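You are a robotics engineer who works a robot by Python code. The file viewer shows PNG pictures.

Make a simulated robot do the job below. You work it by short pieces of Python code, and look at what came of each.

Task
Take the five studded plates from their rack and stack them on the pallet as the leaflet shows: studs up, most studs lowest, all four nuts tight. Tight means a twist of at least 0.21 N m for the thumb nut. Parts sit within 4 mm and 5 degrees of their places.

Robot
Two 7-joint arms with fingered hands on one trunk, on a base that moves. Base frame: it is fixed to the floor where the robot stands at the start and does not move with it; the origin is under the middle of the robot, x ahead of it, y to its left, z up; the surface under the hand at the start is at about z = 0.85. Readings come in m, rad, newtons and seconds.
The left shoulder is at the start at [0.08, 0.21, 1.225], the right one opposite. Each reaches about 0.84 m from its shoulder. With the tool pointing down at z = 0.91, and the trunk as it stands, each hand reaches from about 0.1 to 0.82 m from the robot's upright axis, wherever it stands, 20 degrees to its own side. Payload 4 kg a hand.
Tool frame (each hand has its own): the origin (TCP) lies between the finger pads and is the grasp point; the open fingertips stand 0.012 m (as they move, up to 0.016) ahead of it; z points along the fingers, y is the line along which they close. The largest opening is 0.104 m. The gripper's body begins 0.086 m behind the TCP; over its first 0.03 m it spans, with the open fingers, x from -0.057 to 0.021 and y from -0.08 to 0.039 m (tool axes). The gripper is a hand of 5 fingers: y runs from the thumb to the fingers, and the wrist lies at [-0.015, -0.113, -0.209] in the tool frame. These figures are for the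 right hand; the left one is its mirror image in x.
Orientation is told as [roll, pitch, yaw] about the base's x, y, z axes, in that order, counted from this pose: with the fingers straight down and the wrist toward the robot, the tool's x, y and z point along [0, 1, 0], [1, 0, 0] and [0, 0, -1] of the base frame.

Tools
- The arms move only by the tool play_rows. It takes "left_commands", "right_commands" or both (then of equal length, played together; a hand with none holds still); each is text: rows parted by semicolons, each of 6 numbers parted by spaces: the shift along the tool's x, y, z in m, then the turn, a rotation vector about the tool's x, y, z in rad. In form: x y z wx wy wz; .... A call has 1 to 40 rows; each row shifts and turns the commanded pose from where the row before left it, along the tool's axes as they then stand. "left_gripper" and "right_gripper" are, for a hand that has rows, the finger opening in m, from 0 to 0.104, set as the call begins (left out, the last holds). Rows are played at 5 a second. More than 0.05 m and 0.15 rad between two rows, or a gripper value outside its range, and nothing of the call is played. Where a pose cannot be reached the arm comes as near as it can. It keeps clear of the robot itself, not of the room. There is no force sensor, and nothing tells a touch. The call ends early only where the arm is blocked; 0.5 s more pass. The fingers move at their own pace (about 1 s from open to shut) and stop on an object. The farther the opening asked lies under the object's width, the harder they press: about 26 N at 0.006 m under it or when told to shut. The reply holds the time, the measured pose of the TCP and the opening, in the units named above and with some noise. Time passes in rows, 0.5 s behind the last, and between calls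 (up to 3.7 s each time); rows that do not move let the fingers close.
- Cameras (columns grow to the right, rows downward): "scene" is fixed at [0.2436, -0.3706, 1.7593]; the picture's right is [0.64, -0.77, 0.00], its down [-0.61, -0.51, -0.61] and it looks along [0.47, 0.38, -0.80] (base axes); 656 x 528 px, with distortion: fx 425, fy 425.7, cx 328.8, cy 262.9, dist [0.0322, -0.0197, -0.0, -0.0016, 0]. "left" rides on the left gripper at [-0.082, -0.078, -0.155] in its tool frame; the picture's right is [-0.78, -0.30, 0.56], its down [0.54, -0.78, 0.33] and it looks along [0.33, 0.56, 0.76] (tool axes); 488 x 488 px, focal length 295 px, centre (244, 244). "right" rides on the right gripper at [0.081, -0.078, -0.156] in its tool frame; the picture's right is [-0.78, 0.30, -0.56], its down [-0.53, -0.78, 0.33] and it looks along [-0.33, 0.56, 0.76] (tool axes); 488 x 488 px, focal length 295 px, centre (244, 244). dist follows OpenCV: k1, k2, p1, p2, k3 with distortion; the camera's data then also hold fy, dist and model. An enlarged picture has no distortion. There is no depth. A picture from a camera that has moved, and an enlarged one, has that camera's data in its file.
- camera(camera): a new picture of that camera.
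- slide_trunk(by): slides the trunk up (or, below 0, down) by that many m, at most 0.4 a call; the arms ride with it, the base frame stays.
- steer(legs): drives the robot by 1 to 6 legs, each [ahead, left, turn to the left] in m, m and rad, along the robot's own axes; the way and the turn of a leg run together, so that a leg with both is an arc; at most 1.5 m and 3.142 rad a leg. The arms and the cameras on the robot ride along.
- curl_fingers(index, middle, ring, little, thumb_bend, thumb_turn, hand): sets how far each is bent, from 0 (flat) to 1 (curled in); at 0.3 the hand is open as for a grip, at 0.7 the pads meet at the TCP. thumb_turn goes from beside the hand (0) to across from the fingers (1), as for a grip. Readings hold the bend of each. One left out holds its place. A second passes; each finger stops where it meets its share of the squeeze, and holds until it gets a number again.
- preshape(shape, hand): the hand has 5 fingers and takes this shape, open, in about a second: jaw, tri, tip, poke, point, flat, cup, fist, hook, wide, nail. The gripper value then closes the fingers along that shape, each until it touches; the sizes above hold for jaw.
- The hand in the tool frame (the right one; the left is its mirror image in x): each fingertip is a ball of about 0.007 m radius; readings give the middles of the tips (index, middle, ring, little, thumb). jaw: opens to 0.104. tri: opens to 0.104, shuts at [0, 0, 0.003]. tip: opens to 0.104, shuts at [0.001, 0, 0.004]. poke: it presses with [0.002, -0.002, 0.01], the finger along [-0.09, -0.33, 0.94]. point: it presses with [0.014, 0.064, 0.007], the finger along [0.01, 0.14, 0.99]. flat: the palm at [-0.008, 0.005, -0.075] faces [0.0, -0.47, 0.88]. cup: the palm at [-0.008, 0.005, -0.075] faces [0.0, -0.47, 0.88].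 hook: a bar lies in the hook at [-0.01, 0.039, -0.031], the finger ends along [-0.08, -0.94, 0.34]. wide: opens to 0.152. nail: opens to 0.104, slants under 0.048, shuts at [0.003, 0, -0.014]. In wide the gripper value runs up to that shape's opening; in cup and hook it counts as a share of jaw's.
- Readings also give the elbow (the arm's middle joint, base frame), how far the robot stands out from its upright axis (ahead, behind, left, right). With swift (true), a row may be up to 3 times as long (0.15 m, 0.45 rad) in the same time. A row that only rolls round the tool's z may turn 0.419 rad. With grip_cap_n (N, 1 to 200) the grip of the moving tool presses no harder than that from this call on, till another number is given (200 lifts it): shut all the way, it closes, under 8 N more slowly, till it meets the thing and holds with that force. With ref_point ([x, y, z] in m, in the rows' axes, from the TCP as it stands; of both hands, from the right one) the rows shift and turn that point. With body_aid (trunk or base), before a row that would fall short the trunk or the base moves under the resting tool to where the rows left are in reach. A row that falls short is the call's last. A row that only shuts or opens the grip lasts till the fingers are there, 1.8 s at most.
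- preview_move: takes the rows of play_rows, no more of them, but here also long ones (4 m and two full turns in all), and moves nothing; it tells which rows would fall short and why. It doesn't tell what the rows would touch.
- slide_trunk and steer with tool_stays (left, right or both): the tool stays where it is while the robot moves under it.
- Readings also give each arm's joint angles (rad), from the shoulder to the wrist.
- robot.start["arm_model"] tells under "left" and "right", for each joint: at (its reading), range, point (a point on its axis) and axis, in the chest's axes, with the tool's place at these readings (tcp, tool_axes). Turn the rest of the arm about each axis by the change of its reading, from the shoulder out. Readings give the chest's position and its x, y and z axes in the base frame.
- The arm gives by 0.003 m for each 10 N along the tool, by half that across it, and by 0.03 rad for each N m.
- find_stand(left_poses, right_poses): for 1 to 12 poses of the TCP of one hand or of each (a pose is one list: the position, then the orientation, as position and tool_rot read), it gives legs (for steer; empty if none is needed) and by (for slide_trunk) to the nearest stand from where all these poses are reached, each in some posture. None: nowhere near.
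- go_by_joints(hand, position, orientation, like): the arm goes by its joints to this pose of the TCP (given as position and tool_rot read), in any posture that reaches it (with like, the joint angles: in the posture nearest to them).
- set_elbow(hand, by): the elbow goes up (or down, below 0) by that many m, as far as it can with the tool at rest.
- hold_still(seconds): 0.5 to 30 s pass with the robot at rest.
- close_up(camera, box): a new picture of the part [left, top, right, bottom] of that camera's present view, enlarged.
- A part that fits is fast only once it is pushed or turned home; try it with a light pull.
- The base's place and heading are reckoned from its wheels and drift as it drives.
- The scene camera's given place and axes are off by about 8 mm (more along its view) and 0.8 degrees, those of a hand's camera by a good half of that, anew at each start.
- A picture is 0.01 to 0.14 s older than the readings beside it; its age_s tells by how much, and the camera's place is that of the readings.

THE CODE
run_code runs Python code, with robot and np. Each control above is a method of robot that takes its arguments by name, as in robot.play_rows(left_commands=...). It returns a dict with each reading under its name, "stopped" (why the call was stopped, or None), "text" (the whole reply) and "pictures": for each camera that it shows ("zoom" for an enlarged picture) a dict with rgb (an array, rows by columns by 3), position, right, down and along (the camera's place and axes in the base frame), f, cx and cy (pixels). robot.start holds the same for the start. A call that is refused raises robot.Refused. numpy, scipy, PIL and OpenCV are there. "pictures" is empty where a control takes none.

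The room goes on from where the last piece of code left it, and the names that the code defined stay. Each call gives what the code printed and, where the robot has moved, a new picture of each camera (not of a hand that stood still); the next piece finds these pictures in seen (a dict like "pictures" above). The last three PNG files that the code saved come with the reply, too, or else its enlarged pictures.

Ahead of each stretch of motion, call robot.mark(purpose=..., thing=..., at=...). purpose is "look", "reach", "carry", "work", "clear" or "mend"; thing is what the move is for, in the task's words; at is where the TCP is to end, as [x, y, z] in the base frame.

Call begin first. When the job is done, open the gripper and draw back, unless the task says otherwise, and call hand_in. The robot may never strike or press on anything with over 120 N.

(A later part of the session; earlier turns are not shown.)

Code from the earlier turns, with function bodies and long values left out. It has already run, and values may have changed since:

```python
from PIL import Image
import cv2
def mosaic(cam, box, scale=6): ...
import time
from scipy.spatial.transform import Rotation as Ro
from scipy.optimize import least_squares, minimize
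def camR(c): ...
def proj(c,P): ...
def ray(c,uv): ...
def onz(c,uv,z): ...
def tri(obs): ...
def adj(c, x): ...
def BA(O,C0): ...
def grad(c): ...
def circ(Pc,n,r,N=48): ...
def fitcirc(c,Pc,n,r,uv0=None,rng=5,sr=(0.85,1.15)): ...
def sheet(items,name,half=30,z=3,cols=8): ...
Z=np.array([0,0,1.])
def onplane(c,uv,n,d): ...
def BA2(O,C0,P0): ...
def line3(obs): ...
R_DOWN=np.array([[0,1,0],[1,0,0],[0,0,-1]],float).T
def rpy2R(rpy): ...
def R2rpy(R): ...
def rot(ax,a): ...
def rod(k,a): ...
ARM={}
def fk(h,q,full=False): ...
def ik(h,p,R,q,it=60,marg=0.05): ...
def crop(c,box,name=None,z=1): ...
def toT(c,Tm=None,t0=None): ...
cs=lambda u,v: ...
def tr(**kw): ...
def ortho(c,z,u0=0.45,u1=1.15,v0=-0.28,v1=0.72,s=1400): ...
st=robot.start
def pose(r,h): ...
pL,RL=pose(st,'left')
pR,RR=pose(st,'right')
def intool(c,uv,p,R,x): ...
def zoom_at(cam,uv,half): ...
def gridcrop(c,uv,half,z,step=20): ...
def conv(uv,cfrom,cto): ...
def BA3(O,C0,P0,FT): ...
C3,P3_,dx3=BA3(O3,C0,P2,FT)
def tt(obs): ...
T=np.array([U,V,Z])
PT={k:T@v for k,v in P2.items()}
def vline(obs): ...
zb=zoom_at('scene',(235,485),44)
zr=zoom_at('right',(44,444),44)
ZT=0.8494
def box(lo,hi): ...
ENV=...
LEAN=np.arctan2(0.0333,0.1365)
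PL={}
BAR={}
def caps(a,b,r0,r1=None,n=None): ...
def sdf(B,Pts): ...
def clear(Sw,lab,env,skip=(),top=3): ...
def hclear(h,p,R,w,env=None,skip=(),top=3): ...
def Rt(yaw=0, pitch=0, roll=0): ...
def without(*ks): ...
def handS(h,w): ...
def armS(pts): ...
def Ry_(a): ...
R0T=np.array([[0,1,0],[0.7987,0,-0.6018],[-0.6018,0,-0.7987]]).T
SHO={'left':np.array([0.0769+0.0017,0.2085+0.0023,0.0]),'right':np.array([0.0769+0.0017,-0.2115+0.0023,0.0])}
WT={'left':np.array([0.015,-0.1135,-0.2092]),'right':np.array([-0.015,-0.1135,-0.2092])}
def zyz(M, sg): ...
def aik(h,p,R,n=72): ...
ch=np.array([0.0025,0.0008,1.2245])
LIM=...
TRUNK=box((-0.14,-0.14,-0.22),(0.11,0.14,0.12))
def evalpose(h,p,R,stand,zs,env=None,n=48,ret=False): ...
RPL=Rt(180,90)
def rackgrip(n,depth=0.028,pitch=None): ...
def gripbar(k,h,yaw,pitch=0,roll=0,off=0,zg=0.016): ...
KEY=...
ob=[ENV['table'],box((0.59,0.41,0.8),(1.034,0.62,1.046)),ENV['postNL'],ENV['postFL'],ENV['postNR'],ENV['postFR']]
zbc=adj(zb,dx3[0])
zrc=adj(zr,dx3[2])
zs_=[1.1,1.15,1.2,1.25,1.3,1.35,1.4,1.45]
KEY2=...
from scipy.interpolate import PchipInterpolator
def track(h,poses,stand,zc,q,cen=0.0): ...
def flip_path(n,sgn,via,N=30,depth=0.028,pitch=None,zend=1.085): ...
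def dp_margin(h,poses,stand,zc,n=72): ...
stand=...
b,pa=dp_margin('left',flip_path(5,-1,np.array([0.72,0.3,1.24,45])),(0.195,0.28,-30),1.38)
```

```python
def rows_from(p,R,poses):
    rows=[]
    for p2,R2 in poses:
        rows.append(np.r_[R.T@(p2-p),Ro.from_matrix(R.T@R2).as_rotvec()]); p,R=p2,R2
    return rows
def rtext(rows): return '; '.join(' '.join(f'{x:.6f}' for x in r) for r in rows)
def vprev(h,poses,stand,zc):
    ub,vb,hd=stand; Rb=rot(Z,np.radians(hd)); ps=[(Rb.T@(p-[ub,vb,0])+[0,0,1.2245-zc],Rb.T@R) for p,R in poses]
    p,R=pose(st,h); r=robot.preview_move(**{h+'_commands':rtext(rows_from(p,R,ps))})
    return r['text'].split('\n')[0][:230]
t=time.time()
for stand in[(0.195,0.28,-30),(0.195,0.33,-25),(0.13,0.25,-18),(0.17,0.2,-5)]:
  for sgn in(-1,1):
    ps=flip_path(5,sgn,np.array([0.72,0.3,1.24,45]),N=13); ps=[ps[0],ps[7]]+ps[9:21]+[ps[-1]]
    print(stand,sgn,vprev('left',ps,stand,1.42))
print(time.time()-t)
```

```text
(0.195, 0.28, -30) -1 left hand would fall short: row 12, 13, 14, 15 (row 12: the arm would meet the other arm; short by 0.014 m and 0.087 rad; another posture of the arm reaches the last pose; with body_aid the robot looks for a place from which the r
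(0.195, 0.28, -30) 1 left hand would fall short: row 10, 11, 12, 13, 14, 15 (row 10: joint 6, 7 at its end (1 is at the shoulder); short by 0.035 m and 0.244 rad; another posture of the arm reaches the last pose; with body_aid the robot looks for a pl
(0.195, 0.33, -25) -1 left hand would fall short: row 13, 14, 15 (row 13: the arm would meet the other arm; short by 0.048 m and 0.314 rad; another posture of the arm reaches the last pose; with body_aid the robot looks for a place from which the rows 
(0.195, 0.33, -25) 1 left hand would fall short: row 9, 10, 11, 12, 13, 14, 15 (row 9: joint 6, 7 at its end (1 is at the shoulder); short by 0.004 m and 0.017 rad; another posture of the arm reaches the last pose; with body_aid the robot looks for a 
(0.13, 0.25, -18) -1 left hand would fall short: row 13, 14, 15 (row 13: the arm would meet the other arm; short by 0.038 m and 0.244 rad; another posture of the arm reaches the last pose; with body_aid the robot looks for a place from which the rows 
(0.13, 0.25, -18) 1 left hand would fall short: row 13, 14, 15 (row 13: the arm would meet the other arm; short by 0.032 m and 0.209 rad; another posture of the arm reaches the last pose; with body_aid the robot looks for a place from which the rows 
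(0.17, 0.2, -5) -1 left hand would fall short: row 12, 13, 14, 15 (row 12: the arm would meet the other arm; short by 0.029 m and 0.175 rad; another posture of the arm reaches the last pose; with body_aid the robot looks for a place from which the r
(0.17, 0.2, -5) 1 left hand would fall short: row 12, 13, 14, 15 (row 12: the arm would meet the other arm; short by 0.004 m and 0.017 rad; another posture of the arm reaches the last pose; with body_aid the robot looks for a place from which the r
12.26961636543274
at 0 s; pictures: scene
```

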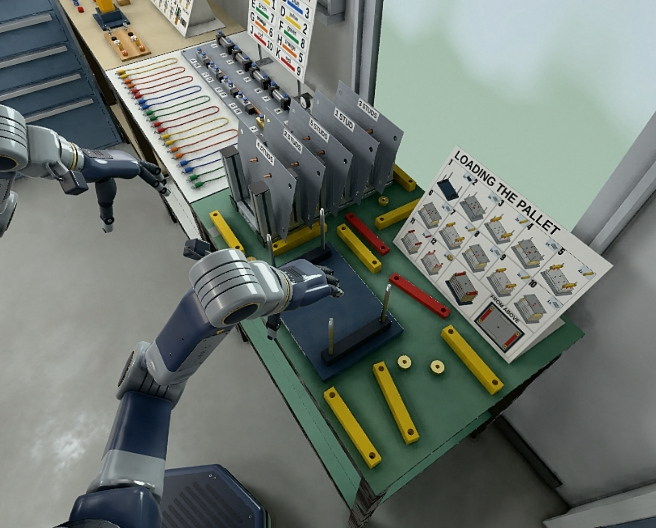

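```python
def vprev2(L,Rr,stand,zc,full=False):
    ub,vb,hd=stand; Rb=rot(Z,np.radians(hd)); kw={}
    n=max(len(L),len(Rr))
    for h,poses in(('left',L),('right',Rr)):
        poses=list(poses)+[poses[-1]]*(n-len(poses))
        ps=[(Rb.T@(p-[ub,vb,0])+[0,0,1.2245-zc],Rb.T@R) for p,R in poses]
        kw[h+'_commands']=rtext(rows_from(*pose(st,h),ps))
    r=robot.preview_move(**kw)
    return ' | '.join(l[:150] for l in r['text'].split('\n') if 'fingertips' not in l)
park=[(np.array([0.50,-0.15,1.0]),Rt(0))]
for stand in[(0.195,0.28,-30),(0.195,0.33,-25),(0.13,0.25,-18),(0.17,0.2,-5)]:
  for sgn in(-1,1):
    ps=flip_path(5,sgn,np.array([0.72,0.3,1.24,45]),N=13); ps=[ps[0],ps[7]]+ps[9:21]+[ps[-1]]
    print(stand,sgn,vprev2(ps,park,stand,1.42))
```

```text
(0.195, 0.28, -30) -1 left hand would fall short: row 14, 15 (row 14: the arm would meet the other arm; short by 0.028 m and 0.175 rad; another posture of the arm reaches t
(0.195, 0.28, -30) 1 left hand would fall short: row 10, 11, 12, 13, 14, 15 (row 10: joint 6, 7 at its end (1 is at the shoulder); short by 0.035 m and 0.244 rad; another 
(0.195, 0.33, -25) -1 left hand would fall short: row 14, 15 (row 14: the arm would meet the other arm; short by 0.052 m and 0.314 rad; another posture of the arm reaches t
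(0.195, 0.33, -25) 1 left hand would fall short: row 9, 10, 11, 12, 13, 14, 15 (row 9: joint 6, 7 at its end (1 is at the shoulder); short by 0.004 m and 0.017 rad; anothe
(0.13, 0.25, -18) -1 left hand would fall short: row 14, 15 (row 14: the arm would meet the other arm; short by 0.01 m and 0.07 rad; another posture of the arm reaches the
(0.13, 0.25, -18) 1 left hand would fall short: row 13, 14, 15 (row 13: joint 1, 7 at its end (1 is at the shoulder); short by 0.025 m and 0.157 rad; another posture of t
(0.17, 0.2, -5) -1 left hand would fall short: row 14, 15 (row 14: the arm would meet the other arm; short by 0.04 m and 0.244 rad; another posture of the arm reaches th
(0.17, 0.2, -5) 1 left hand would fall short: row 13, 14, 15 (row 13: joint 1, 7 at its end (1 is at the shoulder); short by 0.039 m and 0.244 rad; another posture of t
at 0 s; pictures: scene
```

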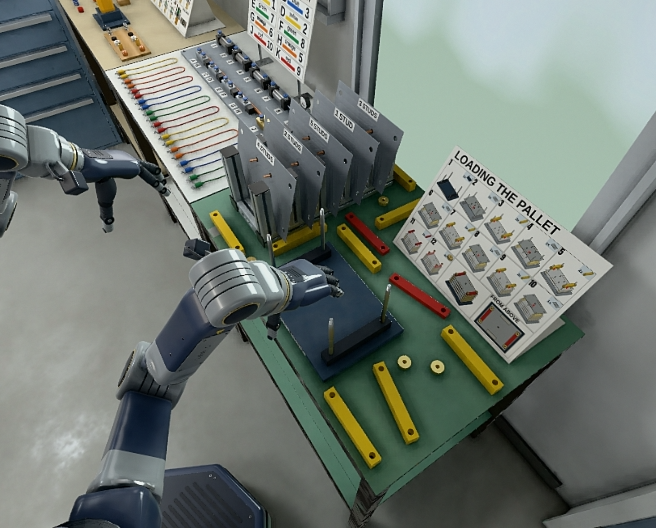

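```python
def dense(poses,ds=0.02,da=0.07):
    out=[];idx=[]
    for i,((p,R),(p2,R2)) in enumerate(zip(poses[:-1],poses[1:])):
        rv=Ro.from_matrix(R.T@R2).as_rotvec(); n=int(max(np.linalg.norm(p2-p)/ds,np.linalg.norm(rv)/da))+1
        for t in np.linspace(0,1,n+1)[1:]: out.append((p+(p2-p)*t,R@Ro.from_rotvec(rv*t).as_matrix())); idx.append(i+1)
    return out,np.array(idx)
def vstart(h,stand,zc):
    ub,vb,hd=stand; Rb=rot(Z,np.radians(hd)); p,R=pose(st,h); return Rb@(p-[0,0,1.2245-zc])+[ub,vb,0],Rb@R
park=[(np.array([0.35,-0.35,1.0]),Rt(-20))]
for stand in[(0.195,0.28,-30),(0.195,0.33,-25),(0.13,0.25,-18),(0.17,0.2,-5)]:
  for sgn in(-1,1):
    ps=flip_path(5,sgn,np.array([0.72,0.3,1.24,45]),N=13); ps=[ps[0],ps[7]]+ps[9:21]+[ps[-1]]
    print(stand,sgn,vprev2(ps,park,stand,1.42)[:140])
    dn,idx=dense([vstart('left',stand,1.42)]+ps); tk=track('left',dn,stand,1.42,st['left_joint angles'])
    for r_ in(1,2,8,11,14,15):
        q,e,pts=tk[np.where(idx==r_)[0][-1]]; print('   ',r_,q.round(2),round(e,3),pts[3].round(2))
```

```text
(0.195, 0.28, -30) -1 every row is in reach
    1 [ 1.43  0.86 -1.15  1.37  0.69 -1.35  0.24] 0.0 [0.49 0.61 1.22]
    2 [ 1.27  1.32 -0.9   1.32  0.95 -1.74  0.3 ] 0.0 [0.57 0.63 1.33]
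    8 [ 0.74  1.44 -1.25  1.48  1.35 -2.01 -0.38] 0.0 [0.65 0.51 1.37]
    11 [ 0.35  1.42 -1.62  1.71  1.18 -1.99 -0.51] 0.0 [0.66 0.39 1.38]
    14 [-0.17  1.23 -2.19  1.76  0.68 -1.93 -0.42] 0.0 [0.6  0.25 1.33]
    15 [-0.36  0.85 -2.32  1.1   0.53 -1.55 -0.37] 0.0 [0.53 0.25 1.23]
(0.195, 0.28, -30) 1 left hand would fall short: row 10, 11, 12, 13, 14, 15 (row 10: joint 6, 7 at its end (1 is at the shoulder); short by 0.035 m and 0.244 rad
    1 [ 1.43  0.86 -1.15  1.37  0.69 -1.35  0.24] 0.0 [0.49 0.61 1.22]
    2 [ 1.27  1.32 -0.9   1.32  0.95 -1.74  0.3 ] 0.0 [0.57 0.63 1.33]
    8 [ 1.13  1.24 -1.09  1.79  1.39 -1.97  2.63] 0.0 [0.59 0.6  1.31]
    11 [-0.13  0.17  0.07  2.33  0.09 -2.01  3.  ] 0.0 [0.39 0.4  1.12]
    14 [-1.69  1.59  2.57  1.76 -0.57  0.4   2.64] 0.0 [0.18 0.19 1.44]
    15 [-1.67  1.    2.56  1.1  -0.25  0.54  2.61] 0.0 [0.21 0.22 1.27]
(0.195, 0.33, -25) -1 every row is in reach
    1 [ 1.2   0.9  -1.21  1.36  0.67 -1.35  0.43] 0.0 [0.51 0.66 1.23]
    2 [ 1.06  1.35 -0.95  1.31  0.94 -1.73  0.44] 0.0 [0.58 0.67 1.34]
    8 [ 0.43  1.44 -1.21  1.27  1.27 -2.   -0.38] 0.0 [0.65 0.51 1.37]
    11 [ 0.07  1.41 -1.56  1.43  1.13 -1.98 -0.61] 0.0 [0.64 0.4  1.37]
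    14 [-0.34  1.24 -2.08  1.54  0.68 -1.85 -0.59] 0.0 [0.57 0.3  1.33]
    15 [-0.58  0.86 -2.16  0.87  0.56 -1.46 -0.54] 0.0 [0.49 0.3  1.23]
(0.195, 0.33, -25) 1 left hand would fall short: row 9, 10, 11, 12, 13, 14, 15 (row 9: joint 6, 7 at its end (1 is at the shoulder); short by 0.004 m and 0.017 r
    1 [ 1.2   0.9  -1.21  1.36  0.67 -1.35  0.43] 0.0 [0.51 0.66 1.23]
    2 [ 1.06  1.35 -0.95  1.31  0.94 -1.73  0.44] 0.0 [0.58 0.67 1.34]
    8 [ 0.81  1.24 -1.05  1.67  1.31 -1.96  2.72] 0.0 [0.61 0.61 1.31]
    11 [-0.82  0.35  0.54  2.15 -0.14 -1.95  2.97] 0.0 [0.37 0.4  1.13]
    14 [-1.63  1.61  2.56  1.54 -0.54  0.53  2.45] 0.0 [0.2  0.23 1.45]
    15 [-1.53  1.02  2.56  0.87 -0.4   0.69  2.53] 0.0 [0.24 0.25 1.28]
(0.13, 0.25, -18) -1 every row is in reach
    1 [ 0.9   1.08 -1.08  0.85  0.83 -1.17  0.15] 0.0 [0.48 0.59 1.27]
    2 [ 0.81  1.49 -0.94  0.75  0.98 -1.52  0.13] 0.0 [0.52 0.58 1.39]
    8 [ 0.39  1.47 -1.18  1.01  1.17 -1.94 -0.72] 0.0 [0.57 0.47 1.38]
    11 [ 0.2   1.37 -1.52  1.44  0.99 -1.93 -0.88] 0.0 [0.56 0.41 1.36]
    14 [-0.04  1.21 -2.14  1.72  0.42 -1.78 -0.75] 0.0 [0.54 0.34 1.32]
    15 [-0.23  0.83 -2.26  1.06  0.26 -1.41 -0.61] 0.0 [0.48 0.32 1.23]
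(0.13, 0.25, -18) 1 left hand would fall short: row 13 (row 13: joint 1, 7 at its end (1 is at the shoulder); short by 0.025 m and 0.157 rad; another posture of
    1 [ 0.9   1.08 -1.08  0.85  0.83 -1.17  0.15] 0.0 [0.48 0.59 1.27]
    2 [ 0.81  1.49 -0.94  0.75  0.98 -1.52  0.13] 0.0 [0.52 0.58 1.39]
    8 [ 0.7   1.23 -0.9   1.36  1.14 -2.    2.33] 0.0 [0.52 0.54 1.31]
    11 [ 0.22  0.42 -0.36  2.02  0.32 -1.91  3.  ] 0.0 [0.38 0.42 1.14]
    14 [-1.59  1.56  2.49  1.72 -1.11  0.26  2.95] 0.0 [0.16 0.15 1.43]
    15 [-1.48  1.01  2.56  1.06 -0.81  0.46  2.85] 0.0 [0.2  0.17 1.27]
(0.17, 0.2, -5) -1 every row is in reach
    1 [ 0.69  1.12 -1.11  0.79  0.9  -1.14  0.1 ] 0.0 [0.47 0.57 1.28]
    2 [ 0.61  1.52 -0.98  0.68  1.03 -1.48  0.07] 0.0 [0.52 0.57 1.4 ]
    8 [ 0.22  1.48 -1.21  1.04  1.2  -1.93 -0.75] 0.0 [0.56 0.46 1.39]
    11 [ 0.05  1.39 -1.54  1.51  1.01 -1.92 -0.88] 0.0 [0.56 0.41 1.37]
    14 [-0.2   1.22 -2.19  1.78  0.39 -1.77 -0.73] 0.0 [0.55 0.34 1.33]
    15 [-0.38  0.84 -2.33  1.13  0.23 -1.42 -0.58] 0.0 [0.48 0.31 1.23]
(0.17, 0.2, -5) 1 left hand would fall short: row 13, 14, 15 (row 13: joint 1, 7 at its end (1 is at the shoulder); short by 0.039 m and 0.244 rad; another po
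    1 [ 0.69  1.12 -1.11  0.79  0.9  -1.14  0.1 ] 0.0 [0.47 0.57 1.28]
    2 [ 0.61  1.52 -0.98  0.68  1.03 -1.48  0.07] 0.0 [0.52 0.57 1.4 ]
    8 [ 0.52  1.23 -0.9   1.36  1.15 -2.01  2.28] 0.0 [0.51 0.54 1.31]
    11 [ 0.21  0.43 -0.52  2.03  0.41 -1.9   3.  ] 0.0 [0.37 0.43 1.14]
    14 [-1.84  1.53  2.48  1.78  1.78 -0.22  0.1 ] 0.0 [0.15 0.13 1.42]
    15 [-1.74  0.99  2.56  1.13  2.25 -0.41 -0.17] 0.0 [0.19 0.15 1.27]
at 0 s; pictures: scene
```

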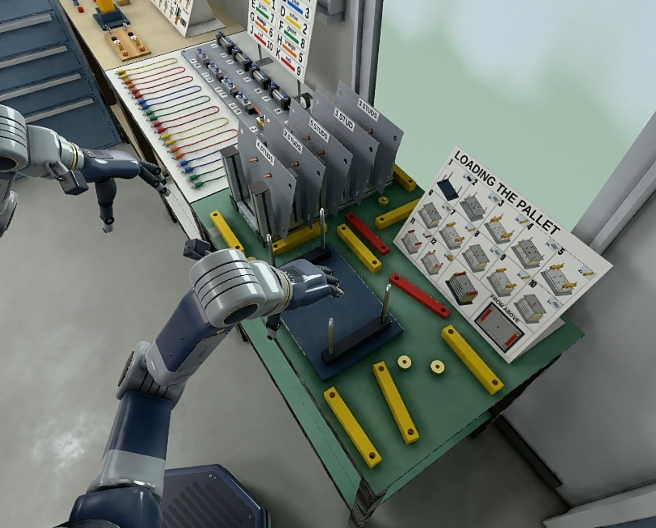

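```python
TP=0.0015
def level(k): return ZT+0.048+k*(TP+0.028)   # underside of plate k (0 = lowest)
def stackenv(npl,nsp):
    e={}
    for k in range(npl):
        e[f'pl{k}']=box((0.5303,0.0235,level(k)),(0.7303,0.3095,level(k)+TP))
    if npl: e['studs']=box((0.585,0.12,level(npl-1)),(0.675,0.213,level(npl-1)+0.022))
    for k in range(nsp):
        for s,v in(('L',0.2917),('R',0.0415)): e[f'sp{k}{s}']=box((0.547,v-.012,level(k)+TP),(0.713,v+.012,level(k+1)))
    return e
def tipsof(h,w):
    y=w/2+0.007; t=np.array([[0.006,y,0.004],[-0.011,y,0.004],[-0.0275,y,0.0],[-0.0425,y,-0.014],[0,-y,0.0028]])
    if h=='left': t[:,0]*=-1
    return t
def gripcand(k,h,yaw,pitch,roll,off):
    c,Rb_,hs=BAR[k]; H=2*hs[2]; R=Rt(yaw,pitch,roll); w=0.038/np.cos(np.radians(pitch))-0.014
    tz=(tipsof(h,w)@R.T)[:,2]
    zt=max(0.0085-tz.min(),H/2+0.001-(tz[[0,1,4]].max()+tz[[0,1,4]].min())/2)
    hz=tz+zt; ok=hz<H-0.002
    p=np.array([c[0],c[1],ZT+zt])+Rt(yaw)[:,0]*off
    return p,R,hz,ok
def search(k,h,yaw0,gone,npl,side,pyaw,stand,pitches,rolls,offs,top=4,zs=(1.15,1.25,1.33,1.42)):
    env={**without(*gone),**stackenv(npl,npl-1)}; env.pop(k,None); e1={a:b for a,b in env.items() if a!='table'}; out=[]
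    H=2*BAR[k][2][2]
    for pi in pitches:
      for ro in rolls:
        for off in offs:
            p,R,hz,ok=gripcand(k,h,yaw0,pi,ro,off)
            if not(ok[4] and ok[:3].sum()>=(2 if k[0]=='Y' else 1)): continue
            c1=hclear(h,p,R,0.042,e1,top=1)[0]
            R2=Rt(pyaw,pi,ro); p2=np.array([0.6303,0.2917 if side=='L' else 0.0415,p[2]-ZT+level(npl-1)+TP])+Rt(pyaw)[:,0]*off
            c2=hclear(h,p2,R2,0.04,e1,skip=[f'pl{npl-1}',f'sp{npl-2}{side}','blkL','blkR'],top=1)[0]
            if min(c1[0],c2[0])<0.002: continue
            out.append((min(c1[0],c2[0],0.012)-1e-4*(abs(pi)+0.5*abs(ro))-0.03*abs(off),pi,ro,off,c1,c2,ok[:3].sum(),p,R))
    out.sort(key=lambda x:-x[0])
    for o in out[:top]:
        obs=[env[a] for a in env if a[0] in 'Puplt' ]
        b=evalpose(h,o[7],o[8],stand,zs,obs,24)
        print(k,h,yaw0,o[1:7],'ik',round(b[0],2),b[1] if len(b)>1 else None)
    if not out: print(k,h,yaw0,'none')
stand=(0.195,0.28,-30)
PI=(-10,-5,0,5,10,15,20); RO=(-20,-10,0,10,20); OF=(-0.025,-0.015,-0.008,0,0.008,0.015,0.025)
search('Y1','left',0,['P5'],1,'L',-90,stand,PI,RO,OF)
search('Y8','right',0,['P5'],1,'R',90,stand,(0,),(0,),OF,2)
search('Y7','right',-13,['P5','P4','Y8'],2,'R',90,stand,(0,),(0,),OF,2)
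search('Y3','left',0.7,['P5','P4','Y1'],2,'L',-90,stand,PI,RO,OF)
search('Y6','right',-1.8,['P5','P4','P3','Y8','Y7'],3,'R',90,stand,(0,-5,-10),(0,),OF,4)
search('Y4','left',87,['P5','P4','P3','Y3'],3,'L',90,stand,PI,(-30,-20,-10,0),OF)
search('Y4','left',-93,['P5','P4','P3','Y3'],3,'L',-90,stand,PI,(40,30,20,10,0),(-0.07,-0.05,-0.03,-0.015))
search('R1','left',2.8,['P5','P4','P3','P2','P1','Y3','Y4','Y2'],5,'L',-90,stand,(0,4,8),RO,OF)
search('R2','right',14.8,['P5','P4','P3','P2','P1','Y3','Y4','Y6'],5,'R',90,stand,(0,4,8),RO+(25,),OF)
```

```text
Y1 left 0 (0, 10, 0, (0.02, 'railF', 'middle'), (0.013, 'upR0', 'wrist'), np.int64(3)) ik 0.29 1.42
Y1 left 0 (0, 10, -0.008, (0.02, 'railF', 'middle'), (0.013, 'upR0', 'wrist'), np.int64(3)) ik 0.3 1.42
Y1 left 0 (0, 10, 0.008, (0.02, 'railF', 'middle'), (0.0122, 'P4', 'wrist'), np.int64(3)) ik 0.28 1.42
Y1 left 0 (0, 0, -0.025, (0.0195, 'railF', 'middle'), (0.0129, 'upR0', 'wrist'), np.int64(3)) ik 0.28 1.42
Y8 right 0 (0, 0, 0.008, (0.0484, 'Y7', 'ring'), (0.0165, 'postFR', 'palm'), np.int64(3)) ik 0.71 1.25
Y8 right 0 (0, 0, 0.015, (0.0499, 'Y7', 'ring'), (0.0235, 'postFR', 'palm'), np.int64(3)) ik 0.71 1.25
Y7 right -13 (0, 0, 0.008, (0.0184, 'postNR', 'cam'), (0.0165, 'postFR', 'palm'), np.int64(3)) ik 1.05 1.33
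Y7 right -13 (0, 0, 0.015, (0.0116, 'postNR', 'cam'), (0.0235, 'postFR', 'palm'), np.int64(3)) ik 0.98 1.33
Y3 left 0.7 (0, 10, -0.015, (0.0079, 'R1', 'middle'), (0.0115, 'postNL', 'palm'), np.int64(3)) ik 0.32 1.15
Y3 left 0.7 (0, 20, 0, (0.0074, 'R1', 'index'), (0.0104, 'postNL', 'palm'), np.int64(2)) ik 0.48 1.25
Y3 left 0.7 (-5, 20, 0, (0.0076, 'R1', 'index'), (0.0113, 'postNL', 'palm'), np.int64(2)) ik 0.44 1.25
Y3 left 0.7 (0, 20, 0.008, (0.0071, 'R1', 'index'), (0.0182, 'postNL', 'palm'), np.int64(2)) ik 0.41 1.15
Y6 right -1.8 (0, 0, 0, (0.0253, 'N4', 'thumb'), (0.0134, 'postFR', 'palm'), np.int64(3)) ik 0.22 1.15
Y6 right -1.8 (0, 0, 0.008, (0.0242, 'N4', 'thumb'), (0.0203, 'postFR', 'palm'), np.int64(3)) ik 0.26 1.15
Y6 right -1.8 (0, 0, 0.015, (0.0244, 'N4', 'thumb'), (0.0265, 'postFR', 'palm'), np.int64(3)) ik 0.29 1.15
Y6 right -1.8 (-5, 0, 0.008, (0.0235, 'N4', 'thumb'), (0.0184, 'postFR', 'palm'), np.int64(3)) ik 0.46 1.15
Y4 left 87 (20, 0, -0.015, (0.0099, 'N2', 'middle'), (0.0292, 'pl1', 'index'), np.int64(3)) ik -9 None
Y4 left 87 (20, 0, -0.008, (0.009, 'N2', 'middle'), (0.0289, 'postNL', 'palm'), np.int64(3)) ik -9 None
Y4 left 87 (20, 0, 0, (0.0087, 'N2', 'middle'), (0.0231, 'postNL', 'palm'), np.int64(3)) ik -9 None
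Y4 left 87 (20, 0, 0.008, (0.0084, 'N2', 'middle'), (0.018, 'postNL', 'palm'), np.int64(3)) ik -9 None
Y4 left -93 (15, 0, -0.015, (0.0028, 'leaflet', 'palm'), (0.0292, 'studs', 'middle'), np.int64(3)) ik -9 None
R1 left 2.8 (0, -10, 0.015, (0.0106, 'upR2', 'wrist'), (0.0156, 'postFL', 'little'), np.int64(3)) ik 0.26 1.15
R1 left 2.8 (0, -10, 0.008, (0.0083, 'pl4', 'wrist'), (0.0181, 'postFL', 'little'), np.int64(3)) ik 0.32 1.15
R1 left 2.8 (0, -10, 0, (0.0027, 'pl4', 'wrist'), (0.0223, 'postFL', 'little'), np.int64(3)) ik 0.26 1.15
R2 right 14.8 (0, 10, -0.015, (0.0102, 'pl4', 'cam'), (0.0156, 'postFR', 'little'), np.int64(3)) ik -9 None
R2 right 14.8 (0, 10, -0.008, (0.0089, 'pl4', 'wrist'), (0.0181, 'postFR', 'little'), np.int64(3)) ik 0.06 1.15
R2 right 14.8 (0, 10, -0.025, (0.0087, 'leaflet', 'ring'), (0.015, 'postFR', 'little'), np.int64(3)) ik -9 None
R2 right 14.8 (0, 10, 0, (0.0029, 'pl4', 'wrist'), (0.0223, 'postFR', 'little'), np.int64(3)) ik 0.14 1.15
at 0 s; pictures: none, as the robot has not moved
```

```python
BASE={'T':T.copy(),'t':np.zeros(3)}
def b2t(p,R=None): return (BASE['T']@p+BASE['t']) if R is None else (BASE['T']@p+BASE['t'],BASE['T']@R)
def t2b(p,R=None): return BASE['T'].T@(p-BASE['t']) if R is None else (BASE['T'].T@(p-BASE['t']),BASE['T'].T@R)
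LAST={'r':st}
def upd(r):
    if 'left_position' in r: LAST['r']=r
    if r.get('stopped'): print('STOPPED:',r['stopped'])
    return r
def now(h): return b2t(*pose(LAST['r'],h))
def R2ypr(R):
    M=R@R_DOWN.T; y,r_,p=Ro.from_matrix(M).as_euler('ZXY',degrees=True); return np.array([y,p,r_])
def show(h):
    r=LAST['r']; p,R=now(h); print(h,'t',r['time_s'],p,R2ypr(R).round(2),'w',r[h+'_grip_width'],'q',np.round(r[h+'_joint angles'],2).tolist(),'elbow',b2t(np.array(r[h+'_elbow'])).round(2))
def mark(purpose,thing,pT): robot.mark(purpose=purpose,thing=thing,at=[round(float(x),4) for x in t2b(np.array(pT[:3],float))])
def curstand():
    x,y,hd=LAST['r']['robot x, y, heading']; p,R=b2t(np.array([x,y,0.]),rot(Z,hd)); return (p[0],p[1],np.degrees(np.arctan2(R[1,0],R[0,0]))),LAST['r']['chest position'][2]
def leg_to(target):
    (u,v,hd),_=curstand(); a=np.radians(target[2]-hd); d=(rot(Z,np.radians(hd)).T@np.array([target[0]-u,target[1]-v,0]))[:2]
    Vm=np.array([[np.sin(a),-(1-np.cos(a))],[1-np.cos(a),np.sin(a)]])/a if abs(a)>1e-6 else np.eye(2)
    return [float(x) for x in np.r_[np.linalg.solve(Vm,d),a]]
standA=(0.195,0.27,-25)
for n in(5,4,3):
    ps=flip_path(n,-1,np.array([0.72,0.3,1.25,30]),N=13,pitch=8 if n==3 else None); ps=[ps[0],ps[7]]+ps[9:21]+[ps[-1]]
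    print(n,vprev2(ps,park,standA,1.42)[:140])
print(curstand(),leg_to(standA))
mark('reach','5-stud plate',[0.69,0.31,1.39])
r=upd(robot.slide_trunk(by=0.195)); print(r['text'])
r=upd(robot.steer(legs=[leg_to(standA)])); print(r['text']); print(curstand()); show('left'); show('right')
```

```text
5 every row is in reach
4 every row is in reach
3 every row is in reach
((np.float64(-0.0018130384994514744), np.float64(-0.0005682353381361865), np.float64(17.459123408456776)), 1.2245) [0.18274766543309892, 0.2895038157392953, -0.741051500988168]
time_s: 3.0
left_position: [0.4374, 0.233, 1.3925]
left_tool_rot: [-0.001, 0.004, 0.0]
left_grip_width: 0.1038
left_shape: jaw
left_bend: [0.3, 0.3, 0.3, 0.3, 0.3, 0.97]
left_fingertips: [[-0.0056, 0.0576, 0.0031], [0.0109, 0.0584, 0.0043], [0.0283, 0.0601, 0.0001], [0.0434, 0.0574, -0.0187], [0.0004, -0.0589, 0.0017]]
left_joint angles: [0.885, 1.522, -0.702, 1.948, 1.253, -2.014, 0.784]
left_elbow: [0.2613, 0.448, 1.3896]
right_position: [0.4817, -0.1083, 1.3471]
right_tool_rot: [-0.001, 0.005, 0.001]
right_grip_width: 0.1035
right_shape: jaw
right_bend: [0.3, 0.3, 0.3, 0.3, 0.3, 0.97]
right_fingertips: [[0.0055, 0.0577, 0.0036], [-0.0103, 0.059, 0.0038], [-0.0277, 0.0591, 0.0003], [-0.0434, 0.0571, -0.0185], [0.0007, -0.0591, 0.0018]]
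right_joint angles: [-0.817, 1.232, 0.607, 1.855, -0.909, -2.016, -0.433]
right_elbow: [0.2604, 0.0015, 1.3059]
trunk travel left (down, up): [-0.795, 0.045]
robot x, y, heading: [-0.0019, -0.0, 0.001]
stands out: [0.558, 0.27, 0.528, 0.3]
chest position: [0.0032, 0.0011, 1.4196]
chest axes: [[1.0, 0.0, -0.0026], [0.0, 1.0, -0.0012], [0.0026, 0.0012, 1.0]]
time_s: 6.0
left_position: [0.7456, 0.0868, 1.3917]
left_tool_rot: [-0.005, 0.003, -0.721]
left_grip_width: 0.1038
left_shape: jaw
left_bend: [0.3, 0.3, 0.3, 0.3, 0.3, 0.97]
left_fingertips: [[-0.0056, 0.0576, 0.0031], [0.0109, 0.0584, 0.0043], [0.0283, 0.0601, 0.0001], [0.0434, 0.0574, -0.0187], [0.0004, -0.0589, 0.0017]]
left_joint angles: [0.885, 1.522, -0.7, 1.948, 1.255, -2.016, 0.785]
left_elbow: [0.7521, 0.367, 1.3895]
right_position: [0.5525, -0.2, 1.3481]
right_tool_rot: [-0.003, 0.005, -0.721]
right_grip_width: 0.1035
right_shape: jaw
right_bend: [0.3, 0.3, 0.3, 0.3, 0.3, 0.97]
right_fingertips: [[0.0055, 0.0577, 0.0036], [-0.0103, 0.059, 0.0038], [-0.0277, 0.0591, 0.0003], [-0.0434, 0.0571, -0.0185], [0.0007, -0.0591, 0.0018]]
right_joint angles: [-0.817, 1.234, 0.606, 1.857, -0.909, -2.016, -0.433]
right_elbow: [0.4595, 0.0273, 1.3044]
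trunk travel left (down, up): [-0.795, 0.045]
robot x, y, heading: [0.263, 0.1999, -0.717]
stands out: [0.558, 0.27, 0.529, 0.299]
chest position: [0.2677, 0.1993, 1.4199]
chest axes: [[0.7506, -0.6608, -0.0031], [0.6608, 0.7506, -0.0019], [0.0036, -0.0006, 1.0]]
((np.float64(0.19117835855911267), np.float64(0.26940646840535093), np.float64(-23.679246281936326)), 1.4199)
left t 6.0 [0.6855 0.3058 1.3917] [-23.91   0.17  -0.29] w 0.1038 q [0.88, 1.52, -0.7, 1.95, 1.25, -2.02, 0.78] elbow [0.61 0.58 1.39]
right t 6.0 [ 0.587  -0.0256  1.3481] [-23.91   0.29  -0.17] w 0.1035 q [-0.82, 1.23, 0.61, 1.86, -0.91, -2.02, -0.43] elbow [0.43 0.16 1.3 ]
at 6 s; pictures: scene, right, left
```

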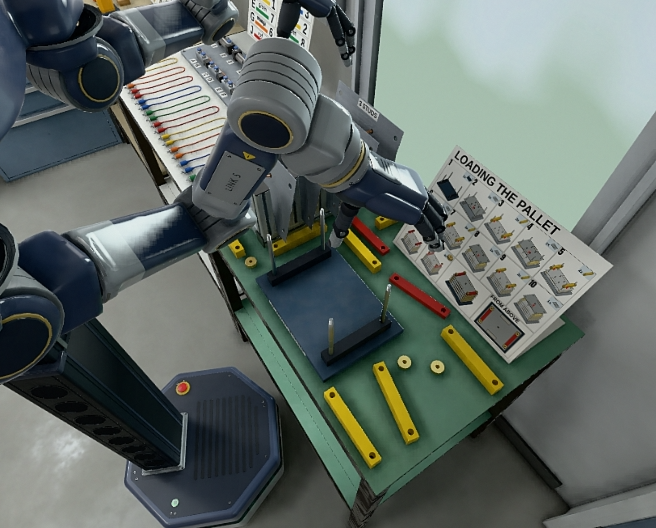

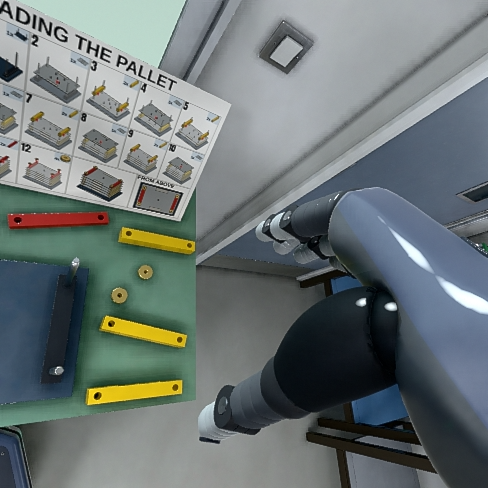

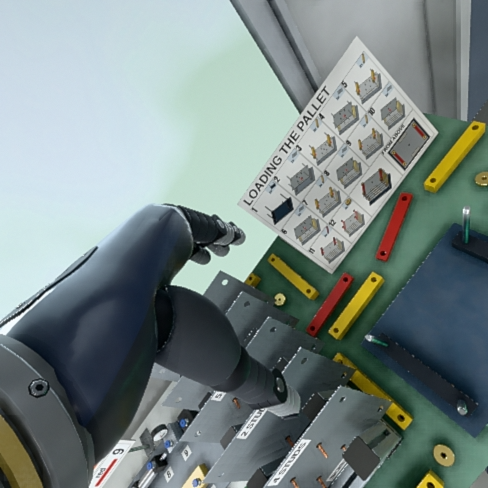

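```python
MOUNT={'left':dx3[1].copy(),'right':dx3[2].copy()}
SCN=toT(adj({**robot.start['pictures']['scene']},dx3[0]),T,np.zeros(3))
def fix(pic,cam):
    if cam=='scene':
        d=dict(pic); d.update({k:SCN[k] for k in('position','right','down','along')}); return d
    return toT(adj(pic,MOUNT[cam]),BASE['T'],BASE['t'])
def full(cam):
    if cam=='scene': d=dict(SCN); d.pop('rgb',None); return d
    h=cam; p,R=pose(LAST['r'],h); c0=robot.start['pictures'][h]; p0,R0=pose(st,h); M=R@R0.T
    d=dict(position=p+M@(c0['position']-p0),right=M@c0['right'],down=M@c0['down'],along=M@c0['along'],f=295.4,cx=244.,cy=244.)
    return fix(d,cam)
def zoomP(cam,Pt,half=None):
    c=full(cam); uv=proj(c,Pt); W,H=(656,528) if cam=='scene' else (488,488)
    if (np.asarray(Pt)-c['position'])@c['along']<0.02 or not(3<uv[0]<W-3 and 3<uv[1]<H-3): return None
    raw=zoom_at(cam,uv,half or (44 if cam=='scene' else 41)); z=fix(raw,cam); z['raw']=raw; z['cam']=cam
    return z
def meas(cam,feats,rng=12,sr=(0.95,1.05),half=None,cache=None):
    out={}; zs=[] if cache is None else cache
    for k,(Pt,n,r) in feats.items():
        z=None
        for zz in zs:
            if zz['cam']!=cam: continue
            uv=proj(zz,Pt); m=rng+zz['f']*r/np.linalg.norm(Pt-zz['position'])*1.3+6
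            if m<uv[0]<zz['rgb'].shape[1]-m and m<uv[1]<zz['rgb'].shape[0]-m: z=zz; break
        if z is None:
            z=zoomP(cam,Pt,half)
            if z is None: continue
            zs.append(z)
        uv,r2,pts,s=fitcirc(z,Pt,n,r,rng=rng,sr=sr); out[k]=dict(c=z,uv=uv,pts=pts,s=s,r=r2,P=np.array(Pt),cam=cam)
    return out
def msheet(ms,name='sh.png',half=45,z=1.5,cols=10):
    it=[]
    for m in ms:
        for k,o in m.items(): it.append((o['c'],o['uv'],o['pts'][::3],f"{k} {o['cam'][0]} {o['s']:.2f}"))
    ims=[]
    for c,uv,pts,lab in it:
        hf=max(half,np.abs(pts-uv).max()*1.5); zz=half*z/hf; S_=int(2*half*z)
        M=np.array([[zz,0,zz*(hf-uv[0])],[0,zz,zz*(hf-uv[1])]],float); im=cv2.warpAffine(c['rgb'],M,(S_,S_),flags=cv2.INTER_CUBIC)
        for p in pts:
            q=M@[p[0],p[1],1]; cv2.circle(im,(int(round(q[0])),int(round(q[1]))),1,(255,0,255),-1)
        cv2.putText(im,lab,(2,12),0,0.4,(255,255,255),1); ims.append(im)
    cols=min(cols,len(ims))
    while len(ims)%cols: ims.append(np.zeros_like(ims[0]))
    Image.fromarray(np.vstack([np.hstack(ims[i:i+cols]) for i in range(0,len(ims),cols)])).save(name)
def LM(*ks): return {k:(PT[k],Z,0.006 if k[0] in'YR' else 0.003 if k in('NL','FL','NR','FR') else 0.015) for k in ks}
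mL=meas('left',LM('Y6a','Y6b','R2a','R2b','R1a','R1b','Y3a','Y3b','Y4a','Y4b','Y5b','Y2a','Y1b','N1','N2'),rng=22)
mR=meas('right',LM('Y6a','Y6b','R2a','R2b','Y7a','Y7b','Y8a','Y8b','N3','N4'),rng=22)
msheet([mL,mR],cols=13,half=40)
for m in(mL,mR): print({k:np.round(o['uv']-proj(o['c'],o['P']),1).tolist() for k,o in m.items()})
```

```text
{'Y6a': [-24.8, -0.5], 'Y6b': [5.9, 12.3], 'R2a': [20.0, 25.3], 'R2b': [10.3, 11.9], 'R1a': [-3.0, 9.9], 'R1b': [-10.3, 6.2], 'Y3a': [-2.2, 6.6], 'Y3b': [-10.5, 2.9], 'Y4a': [-5.7, 9.9], 'Y4b': [-13.8, 14.9], 'Y5b': [-5.7, 16.7], 'Y2a': [18.5, 3.5], 'Y1b': [10.7, -2.6], 'N1': [7.3, -14.1], 'N2': [7.9, 21.3]}
{'Y6a': [-2.8, -25.2], 'Y6b': [-24.9, -18.5], 'R2a': [-6.4, 14.1], 'R2b': [-6.2, 10.6], 'Y7a': [-24.0, -8.5], 'Y7b': [-17.4, -15.6], 'Y8a': [-17.6, -6.0], 'Y8b': [-13.3, -15.4], 'N3': [-25.4, -9.7], 'N4': [-25.3, -13.2]}
at 6 s; pictures: sh.png
```

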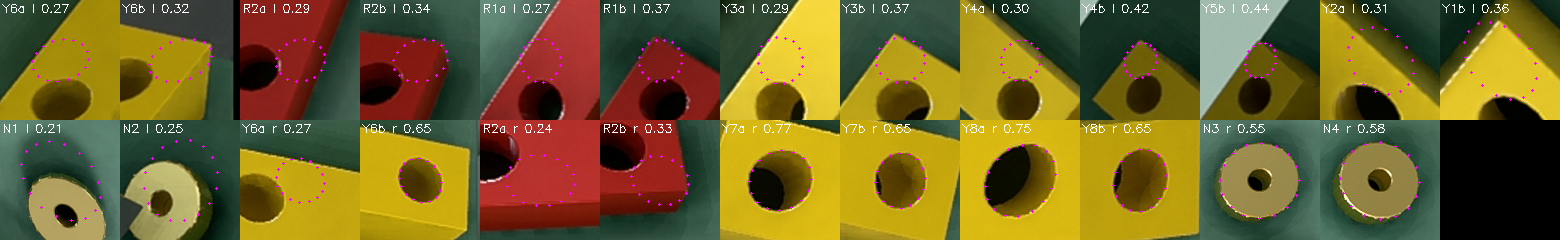

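```python
def fitcirc(c,Pc,n,r,uv0=None,rng=5,sr=(0.85,1.15)):
    gx,gy=grad(c)
    e=proj(c,circ(Pc,n,r))-proj(c,Pc)
    tg=np.roll(e,-1,0)-np.roll(e,1,0); nn=np.stack([tg[:,1],-tg[:,0]],1); nn/=np.linalg.norm(nn,axis=1)[:,None]
    if uv0 is None: uv0=proj(c,Pc)
    def score(X):
        out=[]
        for i in range(0,len(X),20000):
            Xi=X[i:i+20000]; p=uv0+Xi[:,None,:2]+e[None]*Xi[:,None,2:3]
            mx=p[...,0].astype(np.float32); my=p[...,1].astype(np.float32)
            g=cv2.remap(gx,mx,my,cv2.INTER_LINEAR)*nn[None,:,0:1]+cv2.remap(gy,mx,my,cv2.INTER_LINEAR)*nn[None,:,1:2]
            out.append(np.sqrt(np.linalg.norm(g,axis=2)+1e-5).mean(1))
        return np.concatenate(out)
    st_=1.0 if rng<20 else 1.5; a=np.arange(-rng,rng+.1,st_)
    ns=int(np.clip((sr[1]-sr[0])*np.abs(e).max()/1.0,2,9))+1
    G=np.stack(np.meshgrid(a,a,np.linspace(sr[0],sr[1],ns)),-1).reshape(-1,3)
    x=G[np.argmax(score(G))]; k=np.arange(-3,4); K=np.stack(np.meshgrid(k,k,k),-1).reshape(-1,3)
    for d in (st_*0.4,0.15):
        G=x+K*[d,d,d/np.abs(e).max()]; G[:,2]=G[:,2].clip(*sr)
        sc_=score(G); x=G[np.argmax(sc_)]
    return uv0+x[:2],r*x[2],uv0+x[:2]+e*x[2],sc_.max()
def refit(m,rng,sr=(0.95,1.05)):
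    for k,o in m.items():
        o['c']={**fix(o['c']['raw'],o['cam']),'raw':o['c']['raw'],'cam':o['cam']}
        o['uv'],o['r'],o['pts'],o['s']=fitcirc(o['c'],o['P'],Z,0.006 if k[0] in'YR' else 0.015,rng=rng,sr=sr)
def pnp(m,minS=0.4):
    # rigid correction (about the camera) of the camera's given pose
    os_=[o for o in m.values() if o['s']>minS]
    c0=os_[0]['c']['position']
    def res(x):
        Rr=Ro.from_rotvec(x[3:]).as_matrix(); r=[]
        for o in os_:
            Pq=Rr.T@(o['P']-c0-x[:3])+c0; r+=list(proj(o['c'],Pq)-o['uv'])
        return np.array(r)
    s=least_squares(res,np.zeros(6),loss='soft_l1',x_scale=0.001)
    return s.x,res(s.x).reshape(-1,2)
refit(mL,55); refit(mR,55)
msheet([mL,mR],cols=13,half=40)
for m in(mL,mR):
    x,rs=pnp(m); print(list(m.values())[0]['c']['position'],x,np.abs(rs).max(1).round(1))
```

```text
[0.5803 0.2614 1.5597] [ 0.0051 -0.0084  0.0005  0.0019 -0.0011 -0.0219] [0.1 0.2 0.2 0.5 0.1 0.1 0.1 0.1 0.4 0.1 0.2 0.7 0.2 0.1 0.4]
[0.5593 0.0765 1.4918] [ 0.001  -0.0068 -0.0004  0.0012  0.0015 -0.021 ] [0.1 0.2 0.1 0.7 0.2 0.  0.1 0.1 0.5 0.6]
at 6 s; pictures: sh.png
```

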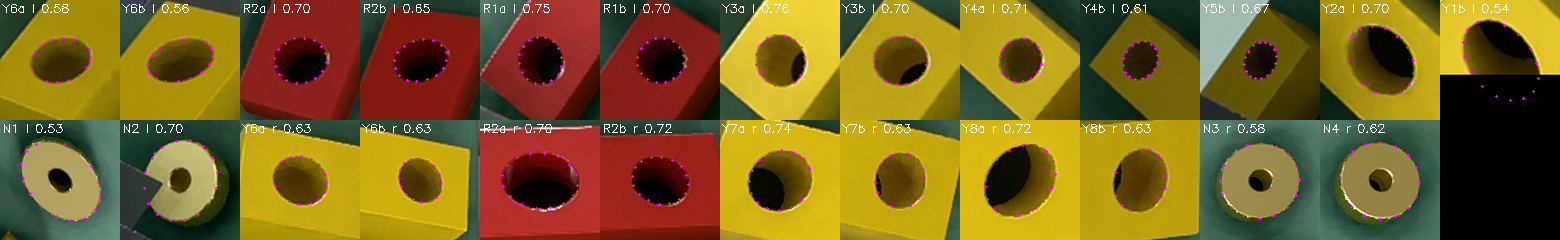

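```python
def rebase(ms):
    os_=[o for m in ms for o in m.values() if o['s']>0.45]
    c0=np.array([0.6,0.2,0])
    def res(x):
        Rr=rot(Z,x[2]); return np.concatenate([(proj(o['c'],Rr.T@(o['P']-c0-[x[0],x[1],0])+c0)-o['uv']) for o in os_])
    s=least_squares(res,np.zeros(3),loss='soft_l1',f_scale=3,x_scale=0.001); x=s.x; Rr=rot(Z,x[2])
    BASE['t']=Rr@(BASE['t']-c0)+c0+[x[0],x[1],0]; BASE['T']=Rr@BASE['T']
    print('rebase',x,'rms',np.sqrt((res(x)**2).mean()))
rebase([mL,mR]); print(curstand())
def P6(p,R,ref=None):
    a=R2ypr(R)
    if ref is not None:
        alt=np.array([a[0]+180,a[1]+180,180-a[2]]); c=[x-360*np.round((x-ref[3:])/360) for x in(a,alt)]
        a=min(c,key=lambda x:np.abs(x-ref[3:]).sum())
    return np.r_[p,a]
def X2(x): return np.array(x[:3],float),Rt(*x[3:6])
CMD={h:P6(*now(h)) for h in('left','right')}
def plan(x0,vias,v=0.042,w=0.13,acc=0.3,n=None):
    # vias: 6-vectors, optional 7th = top speed (share) on the stretch that ends there
    X=np.array([x0]+[list(x)[:6] for x in vias],float); sp=[(x[6] if len(x)>6 else 1.0) for x in vias]
    L=np.array([max(np.linalg.norm(b[:3]-a[:3])/v,np.radians(np.linalg.norm(b[3:]-a[3:]))/w,1e-3) for a,b in zip(X[:-1],X[1:])])
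    k=np.r_[0,np.cumsum(L)]; f=PchipInterpolator(k,X) if len(X)>2 else (lambda s:X[0]+(X[1]-X[0])*(np.asarray(s)/k[1])[:,None])
    s=np.linspace(0,k[-1],400); D=f(s); Rs=Ro.from_euler('ZXY',D[:,[3,5,4]],degrees=True)
    dl=np.maximum(np.maximum(np.linalg.norm(np.diff(D[:,:3],axis=0),axis=1)/v,(Rs[1:]*Rs[:-1].inv()).magnitude()/w),1e-7)
    vm=np.array(sp)[np.clip(np.searchsorted(k,s,side='left')-1,0,len(sp)-1)].astype(float); vm[0]=vm[-1]=0.02
    for i in range(1,400): vm[i]=min(vm[i],np.sqrt(vm[i-1]**2+2*acc*dl[i-1]))
    for i in range(398,-1,-1): vm[i]=min(vm[i],np.sqrt(vm[i+1]**2+2*acc*dl[i]))
    t=np.r_[0,np.cumsum(dl/((vm[1:]+vm[:-1])/2))]; N=max(n or 0,int(np.ceil(t[-1])),1)
    return f(np.interp(np.linspace(0,t[-1],N+1)[1:],t,s))
def sim(h,path,w=0.04,env=None,skip=(),held=None,verbose=True,q=None,x0=None,stand=None):
    env=ENV if env is None else env; sd,zc=curstand() if stand is None else stand
    ps=[X2(CMD[h] if x0 is None else x0)]+[X2(x) for x in path]; dn,idx=dense(ps,0.012,0.05)
    tk=track(h,dn,sd,zc,LAST['r'][h+'_joint angles'] if q is None else q); S,lab=handS(h,w); worst={}
    for (p,R),(q,e,pts),i in zip(dn,tk,idx):
        Sw=S.copy(); Sw[:,:3]=p+S[:,:3]@R.T; A=armS(pts); Sw=np.vstack([Sw,A]); lb=lab+['arm']*len(A)
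        if held is not None:
            Hh=held.copy(); Hh[:,:3]=p+held[:,:3]@R.T; Sw=np.vstack([Sw,Hh]); lb=lb+['held']*len(Hh)
        for d,k,l in clear(Sw,lb,env,skip,4):
            if (k not in worst) or d<worst[k][0]: worst[k]=(d,k,l,int(i))
    Q=np.array([t[0] for t in tk]); mg=np.minimum(Q-LIM[:,0],LIM[:,1]-Q).min(0)
    if verbose: print(h,len(path),'rows; ikerr',round(max(t[1] for t in tk),4),'margins',mg.round(2).tolist(),'\n  q',Q[-1].round(2).tolist(),'elbow',tk[-1][2][3].round(2),'\n  ',sorted(worst.values())[:4])
    return Q[-1]
def rowsfor(h,path): return rows_from(*X2(CMD[h]),[X2(x) for x in path])
def preview(**paths):
    n=max(len(p) for p in paths.values()); kw={}
    for h,pa in paths.items():
        pa=list(pa)+[pa[-1]]*(n-len(pa)); k=int(np.ceil(n/40)); pa=pa[::-1][::k][::-1]
        kw[h+'_commands']=rtext(rowsfor(h,pa))
    r=robot.preview_move(**kw); s=' | '.join(l[:260] for l in r['text'].split('\n') if 'fingertips' not in l); print('preview:',s)
    return 'fall short' not in s
def play(grip=None,cap=None,quiet=False,**paths):
    n=max(len(p) for p in paths.values()); paths={h:list(p)+[p[-1]]*(n-len(p)) for h,p in paths.items()}
    for i in range(0,n,40):
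        kw={h+'_commands':rtext(rowsfor(h,p[i:i+40])) for h,p in paths.items()}
        for h,g in (grip or {}).items(): kw[h+'_gripper']=float(g)
        if cap: kw['grip_cap_n']=cap
        r=upd(robot.play_rows(**kw))
        for h,p in paths.items(): CMD[h]=np.array(p[min(i+39,n-1)],float)
        extra=[l for l in r['text'].split('\n') if not l.startswith(('left_','right_','time_s','trunk tr','robot x','stands','chest'))]
        if extra: print(extra)
        if r['stopped']: break
    for h in paths:
        if not quiet:
            show(h); p,R=now(h); pc,Rc=X2(CMD[h]); print('   err mm',((p-pc)*1000).round(1),'deg',np.degrees(Ro.from_matrix(R@Rc.T).as_rotvec()).round(2))
    return r
def plate_x(n,depth,pitch=13.7):
    c,Rp=PL[n]; return np.r_[c+Rp[:,2]*(0.1-depth)-Rp[:,1]*0.004,0.5,pitch,0]
pa=plan(CMD['left'],[plate_x(5,-0.11),plate_x(5,-0.035)])
sim('left',pa,0.06)
for tgt in([0.42,-0.2,1.0,-20,0,0],[0.40,-0.25,0.98,0,0,0],[0.5157,-0.092,0.95,0,0,0]):
    sim('right',plan(CMD['right'],[tgt]),0.06)
sd,zc=curstand(); Rb=rot(Z,np.radians(sd[2])); p,R=X2([0.40,-0.18,1.02,0,0,0]); Q,E=aik('right',Rb.T@(p-[sd[0],sd[1],zc]),Rb.T@R,18)
for q,e in zip(Q,E): print(q.round(2),(Rb@e+[sd[0],sd[1],zc]).round(2))
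```

```text
rebase [ 0.004  -0.0067 -0.0241] rms 1.7709915495870237
((np.float64(0.19697343380532947), np.float64(0.2725238603678244), np.float64(-25.06287087705965)), 1.4199)
left 14 rows; ikerr 0.0002 margins [0.63, 0.66, 1.49, 0.64, 1.63, 0.01, 2.25] 
  q [1.24, 1.02, -1.08, 1.33, 0.77, -1.45, 0.29] elbow [0.52 0.62 1.26] 
   [(0.0346, 'P1', 'middle', 14), (0.0405, 'P5', 'index', 14), (0.0575, 'P2', 'thumb', 14), (0.0676, 'upL3', 'ring', 14)]
right 14 rows; ikerr 0.0002 margins [0.91, 0.95, 0.78, 0.43, 1.96, 0.0, 2.03] 
  q [-0.95, 0.27, 1.78, 1.83, 0.26, -1.4, -0.98] elbow [0.24 0.11 1.13] 
   [(0.1225, 'Y8', 'index', 14), (0.1425, 'table', 'index', 14), (0.173, 'Y7', 'index', 14), (0.1941, 'postNR', 'index', 8)]
right 15 rows; ikerr 0.0002 margins [1.06, 0.95, 1.15, 0.48, 1.97, 0.0, 1.41] 
  q [-0.17, 0.48, 1.36, 1.53, 0.17, -1.66, -1.59] elbow [0.32 0.03 1.15] 
   [(0.126, 'Y8', 'index', 15), (0.1295, 'table', 'index', 15), (0.1839, 'Y7', 'index', 14), (0.1965, 'postNR', 'arm', 8)]
right 13 rows; ikerr 0.0002 margins [0.35, 0.95, 0.76, 0.53, 1.97, 0.01, 2.18] 
  q [-1.52, 0.12, 1.81, 1.65, 0.34, -1.16, -0.82] elbow [0.18 0.09 1.12] 
   [(0.066, 'Y8', 'index', 13), (0.0818, 'Y7', 'middle', 13), (0.0896, 'table', 'index', 13), (0.1022, 'postNR', 'palm', 11)]
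[ 1.43  1.6  -2.41  1.85 -2.25  0.13 -2.66] [ 0.08 -0.23  1.44]
[ 1.78  1.15 -2.05  1.85 -1.95  0.64  2.86] [-0.   -0.16  1.31]
[-0.66  0.21  1.54  1.85 -2.73  1.68  1.9 ] [0.24 0.08 1.13]
[-0.41  1.03  1.98  1.85  2.78  1.71  1.07] [0.44 0.06 1.27]
[-0.26  1.27  2.13  1.85  2.55  1.58  0.82] [0.47 0.02 1.34]
[-0.09  1.5   2.31  1.85  2.36  1.4   0.6 ] [ 0.47 -0.04  1.41]
[0.11 1.68 2.52 1.85 2.2  1.19 0.41] [ 0.44 -0.1   1.47]
[ 1.43  1.6  -2.41  1.85  0.89 -0.13  0.48] [ 0.08 -0.23  1.44]
[ 1.62  1.39 -2.22  1.85  1.22 -0.38 -0.07] [ 0.03 -0.21  1.38]
[ 1.78  1.15 -2.05  1.85  1.19 -0.64 -0.28] [-0.   -0.16  1.31]
[-0.66  0.21  1.54  1.85  0.42 -1.68 -1.24] [0.24 0.08 1.13]
[-0.62  0.49  1.71  1.85  0.16 -1.76 -1.51] [0.32 0.1  1.16]
[-0.52  0.76  1.84  1.85 -0.1  -1.77 -1.8 ] [0.39 0.09 1.21]
[-0.41  1.03  1.98  1.85 -0.36 -1.71 -2.07] [0.44 0.06 1.27]
[-0.26  1.27  2.13  1.85 -0.59 -1.58 -2.32] [0.47 0.02 1.34]
[-0.09  1.5   2.31  1.85 -0.78 -1.4  -2.54] [ 0.47 -0.04  1.41]
[ 0.11  1.68  2.52  1.85 -0.94 -1.19 -2.73] [ 0.44 -0.1   1.47]
[-1.23 -0.9   1.23  1.85 -2.05  0.9   2.7 ] [-0.   -0.11  1.24]
[-1.13 -0.63  1.37  1.85 -2.17  1.14  2.53] [ 0.03 -0.05  1.18]
[-1.05 -0.35  1.51  1.85 -2.32  1.35  2.35] [0.08 0.01 1.14]
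[-1.19 -0.08  1.86  1.85 -2.5   1.54  2.14] [0.15 0.05 1.12]
[-1.23 -0.9   1.23  1.85  1.1  -0.9  -0.45] [-0.   -0.11  1.24]
[-1.13 -0.63  1.37  1.85  0.97 -1.14 -0.61] [ 0.03 -0.05  1.18]
[-1.05 -0.35  1.51  1.85  0.82 -1.35 -0.79] [0.08 0.01 1.14]
[-1.19 -0.08  1.86  1.85  0.64 -1.54 -1.  ] [0.15 0.05 1.12]
at 6 s; pictures: none, as the robot has not moved
```

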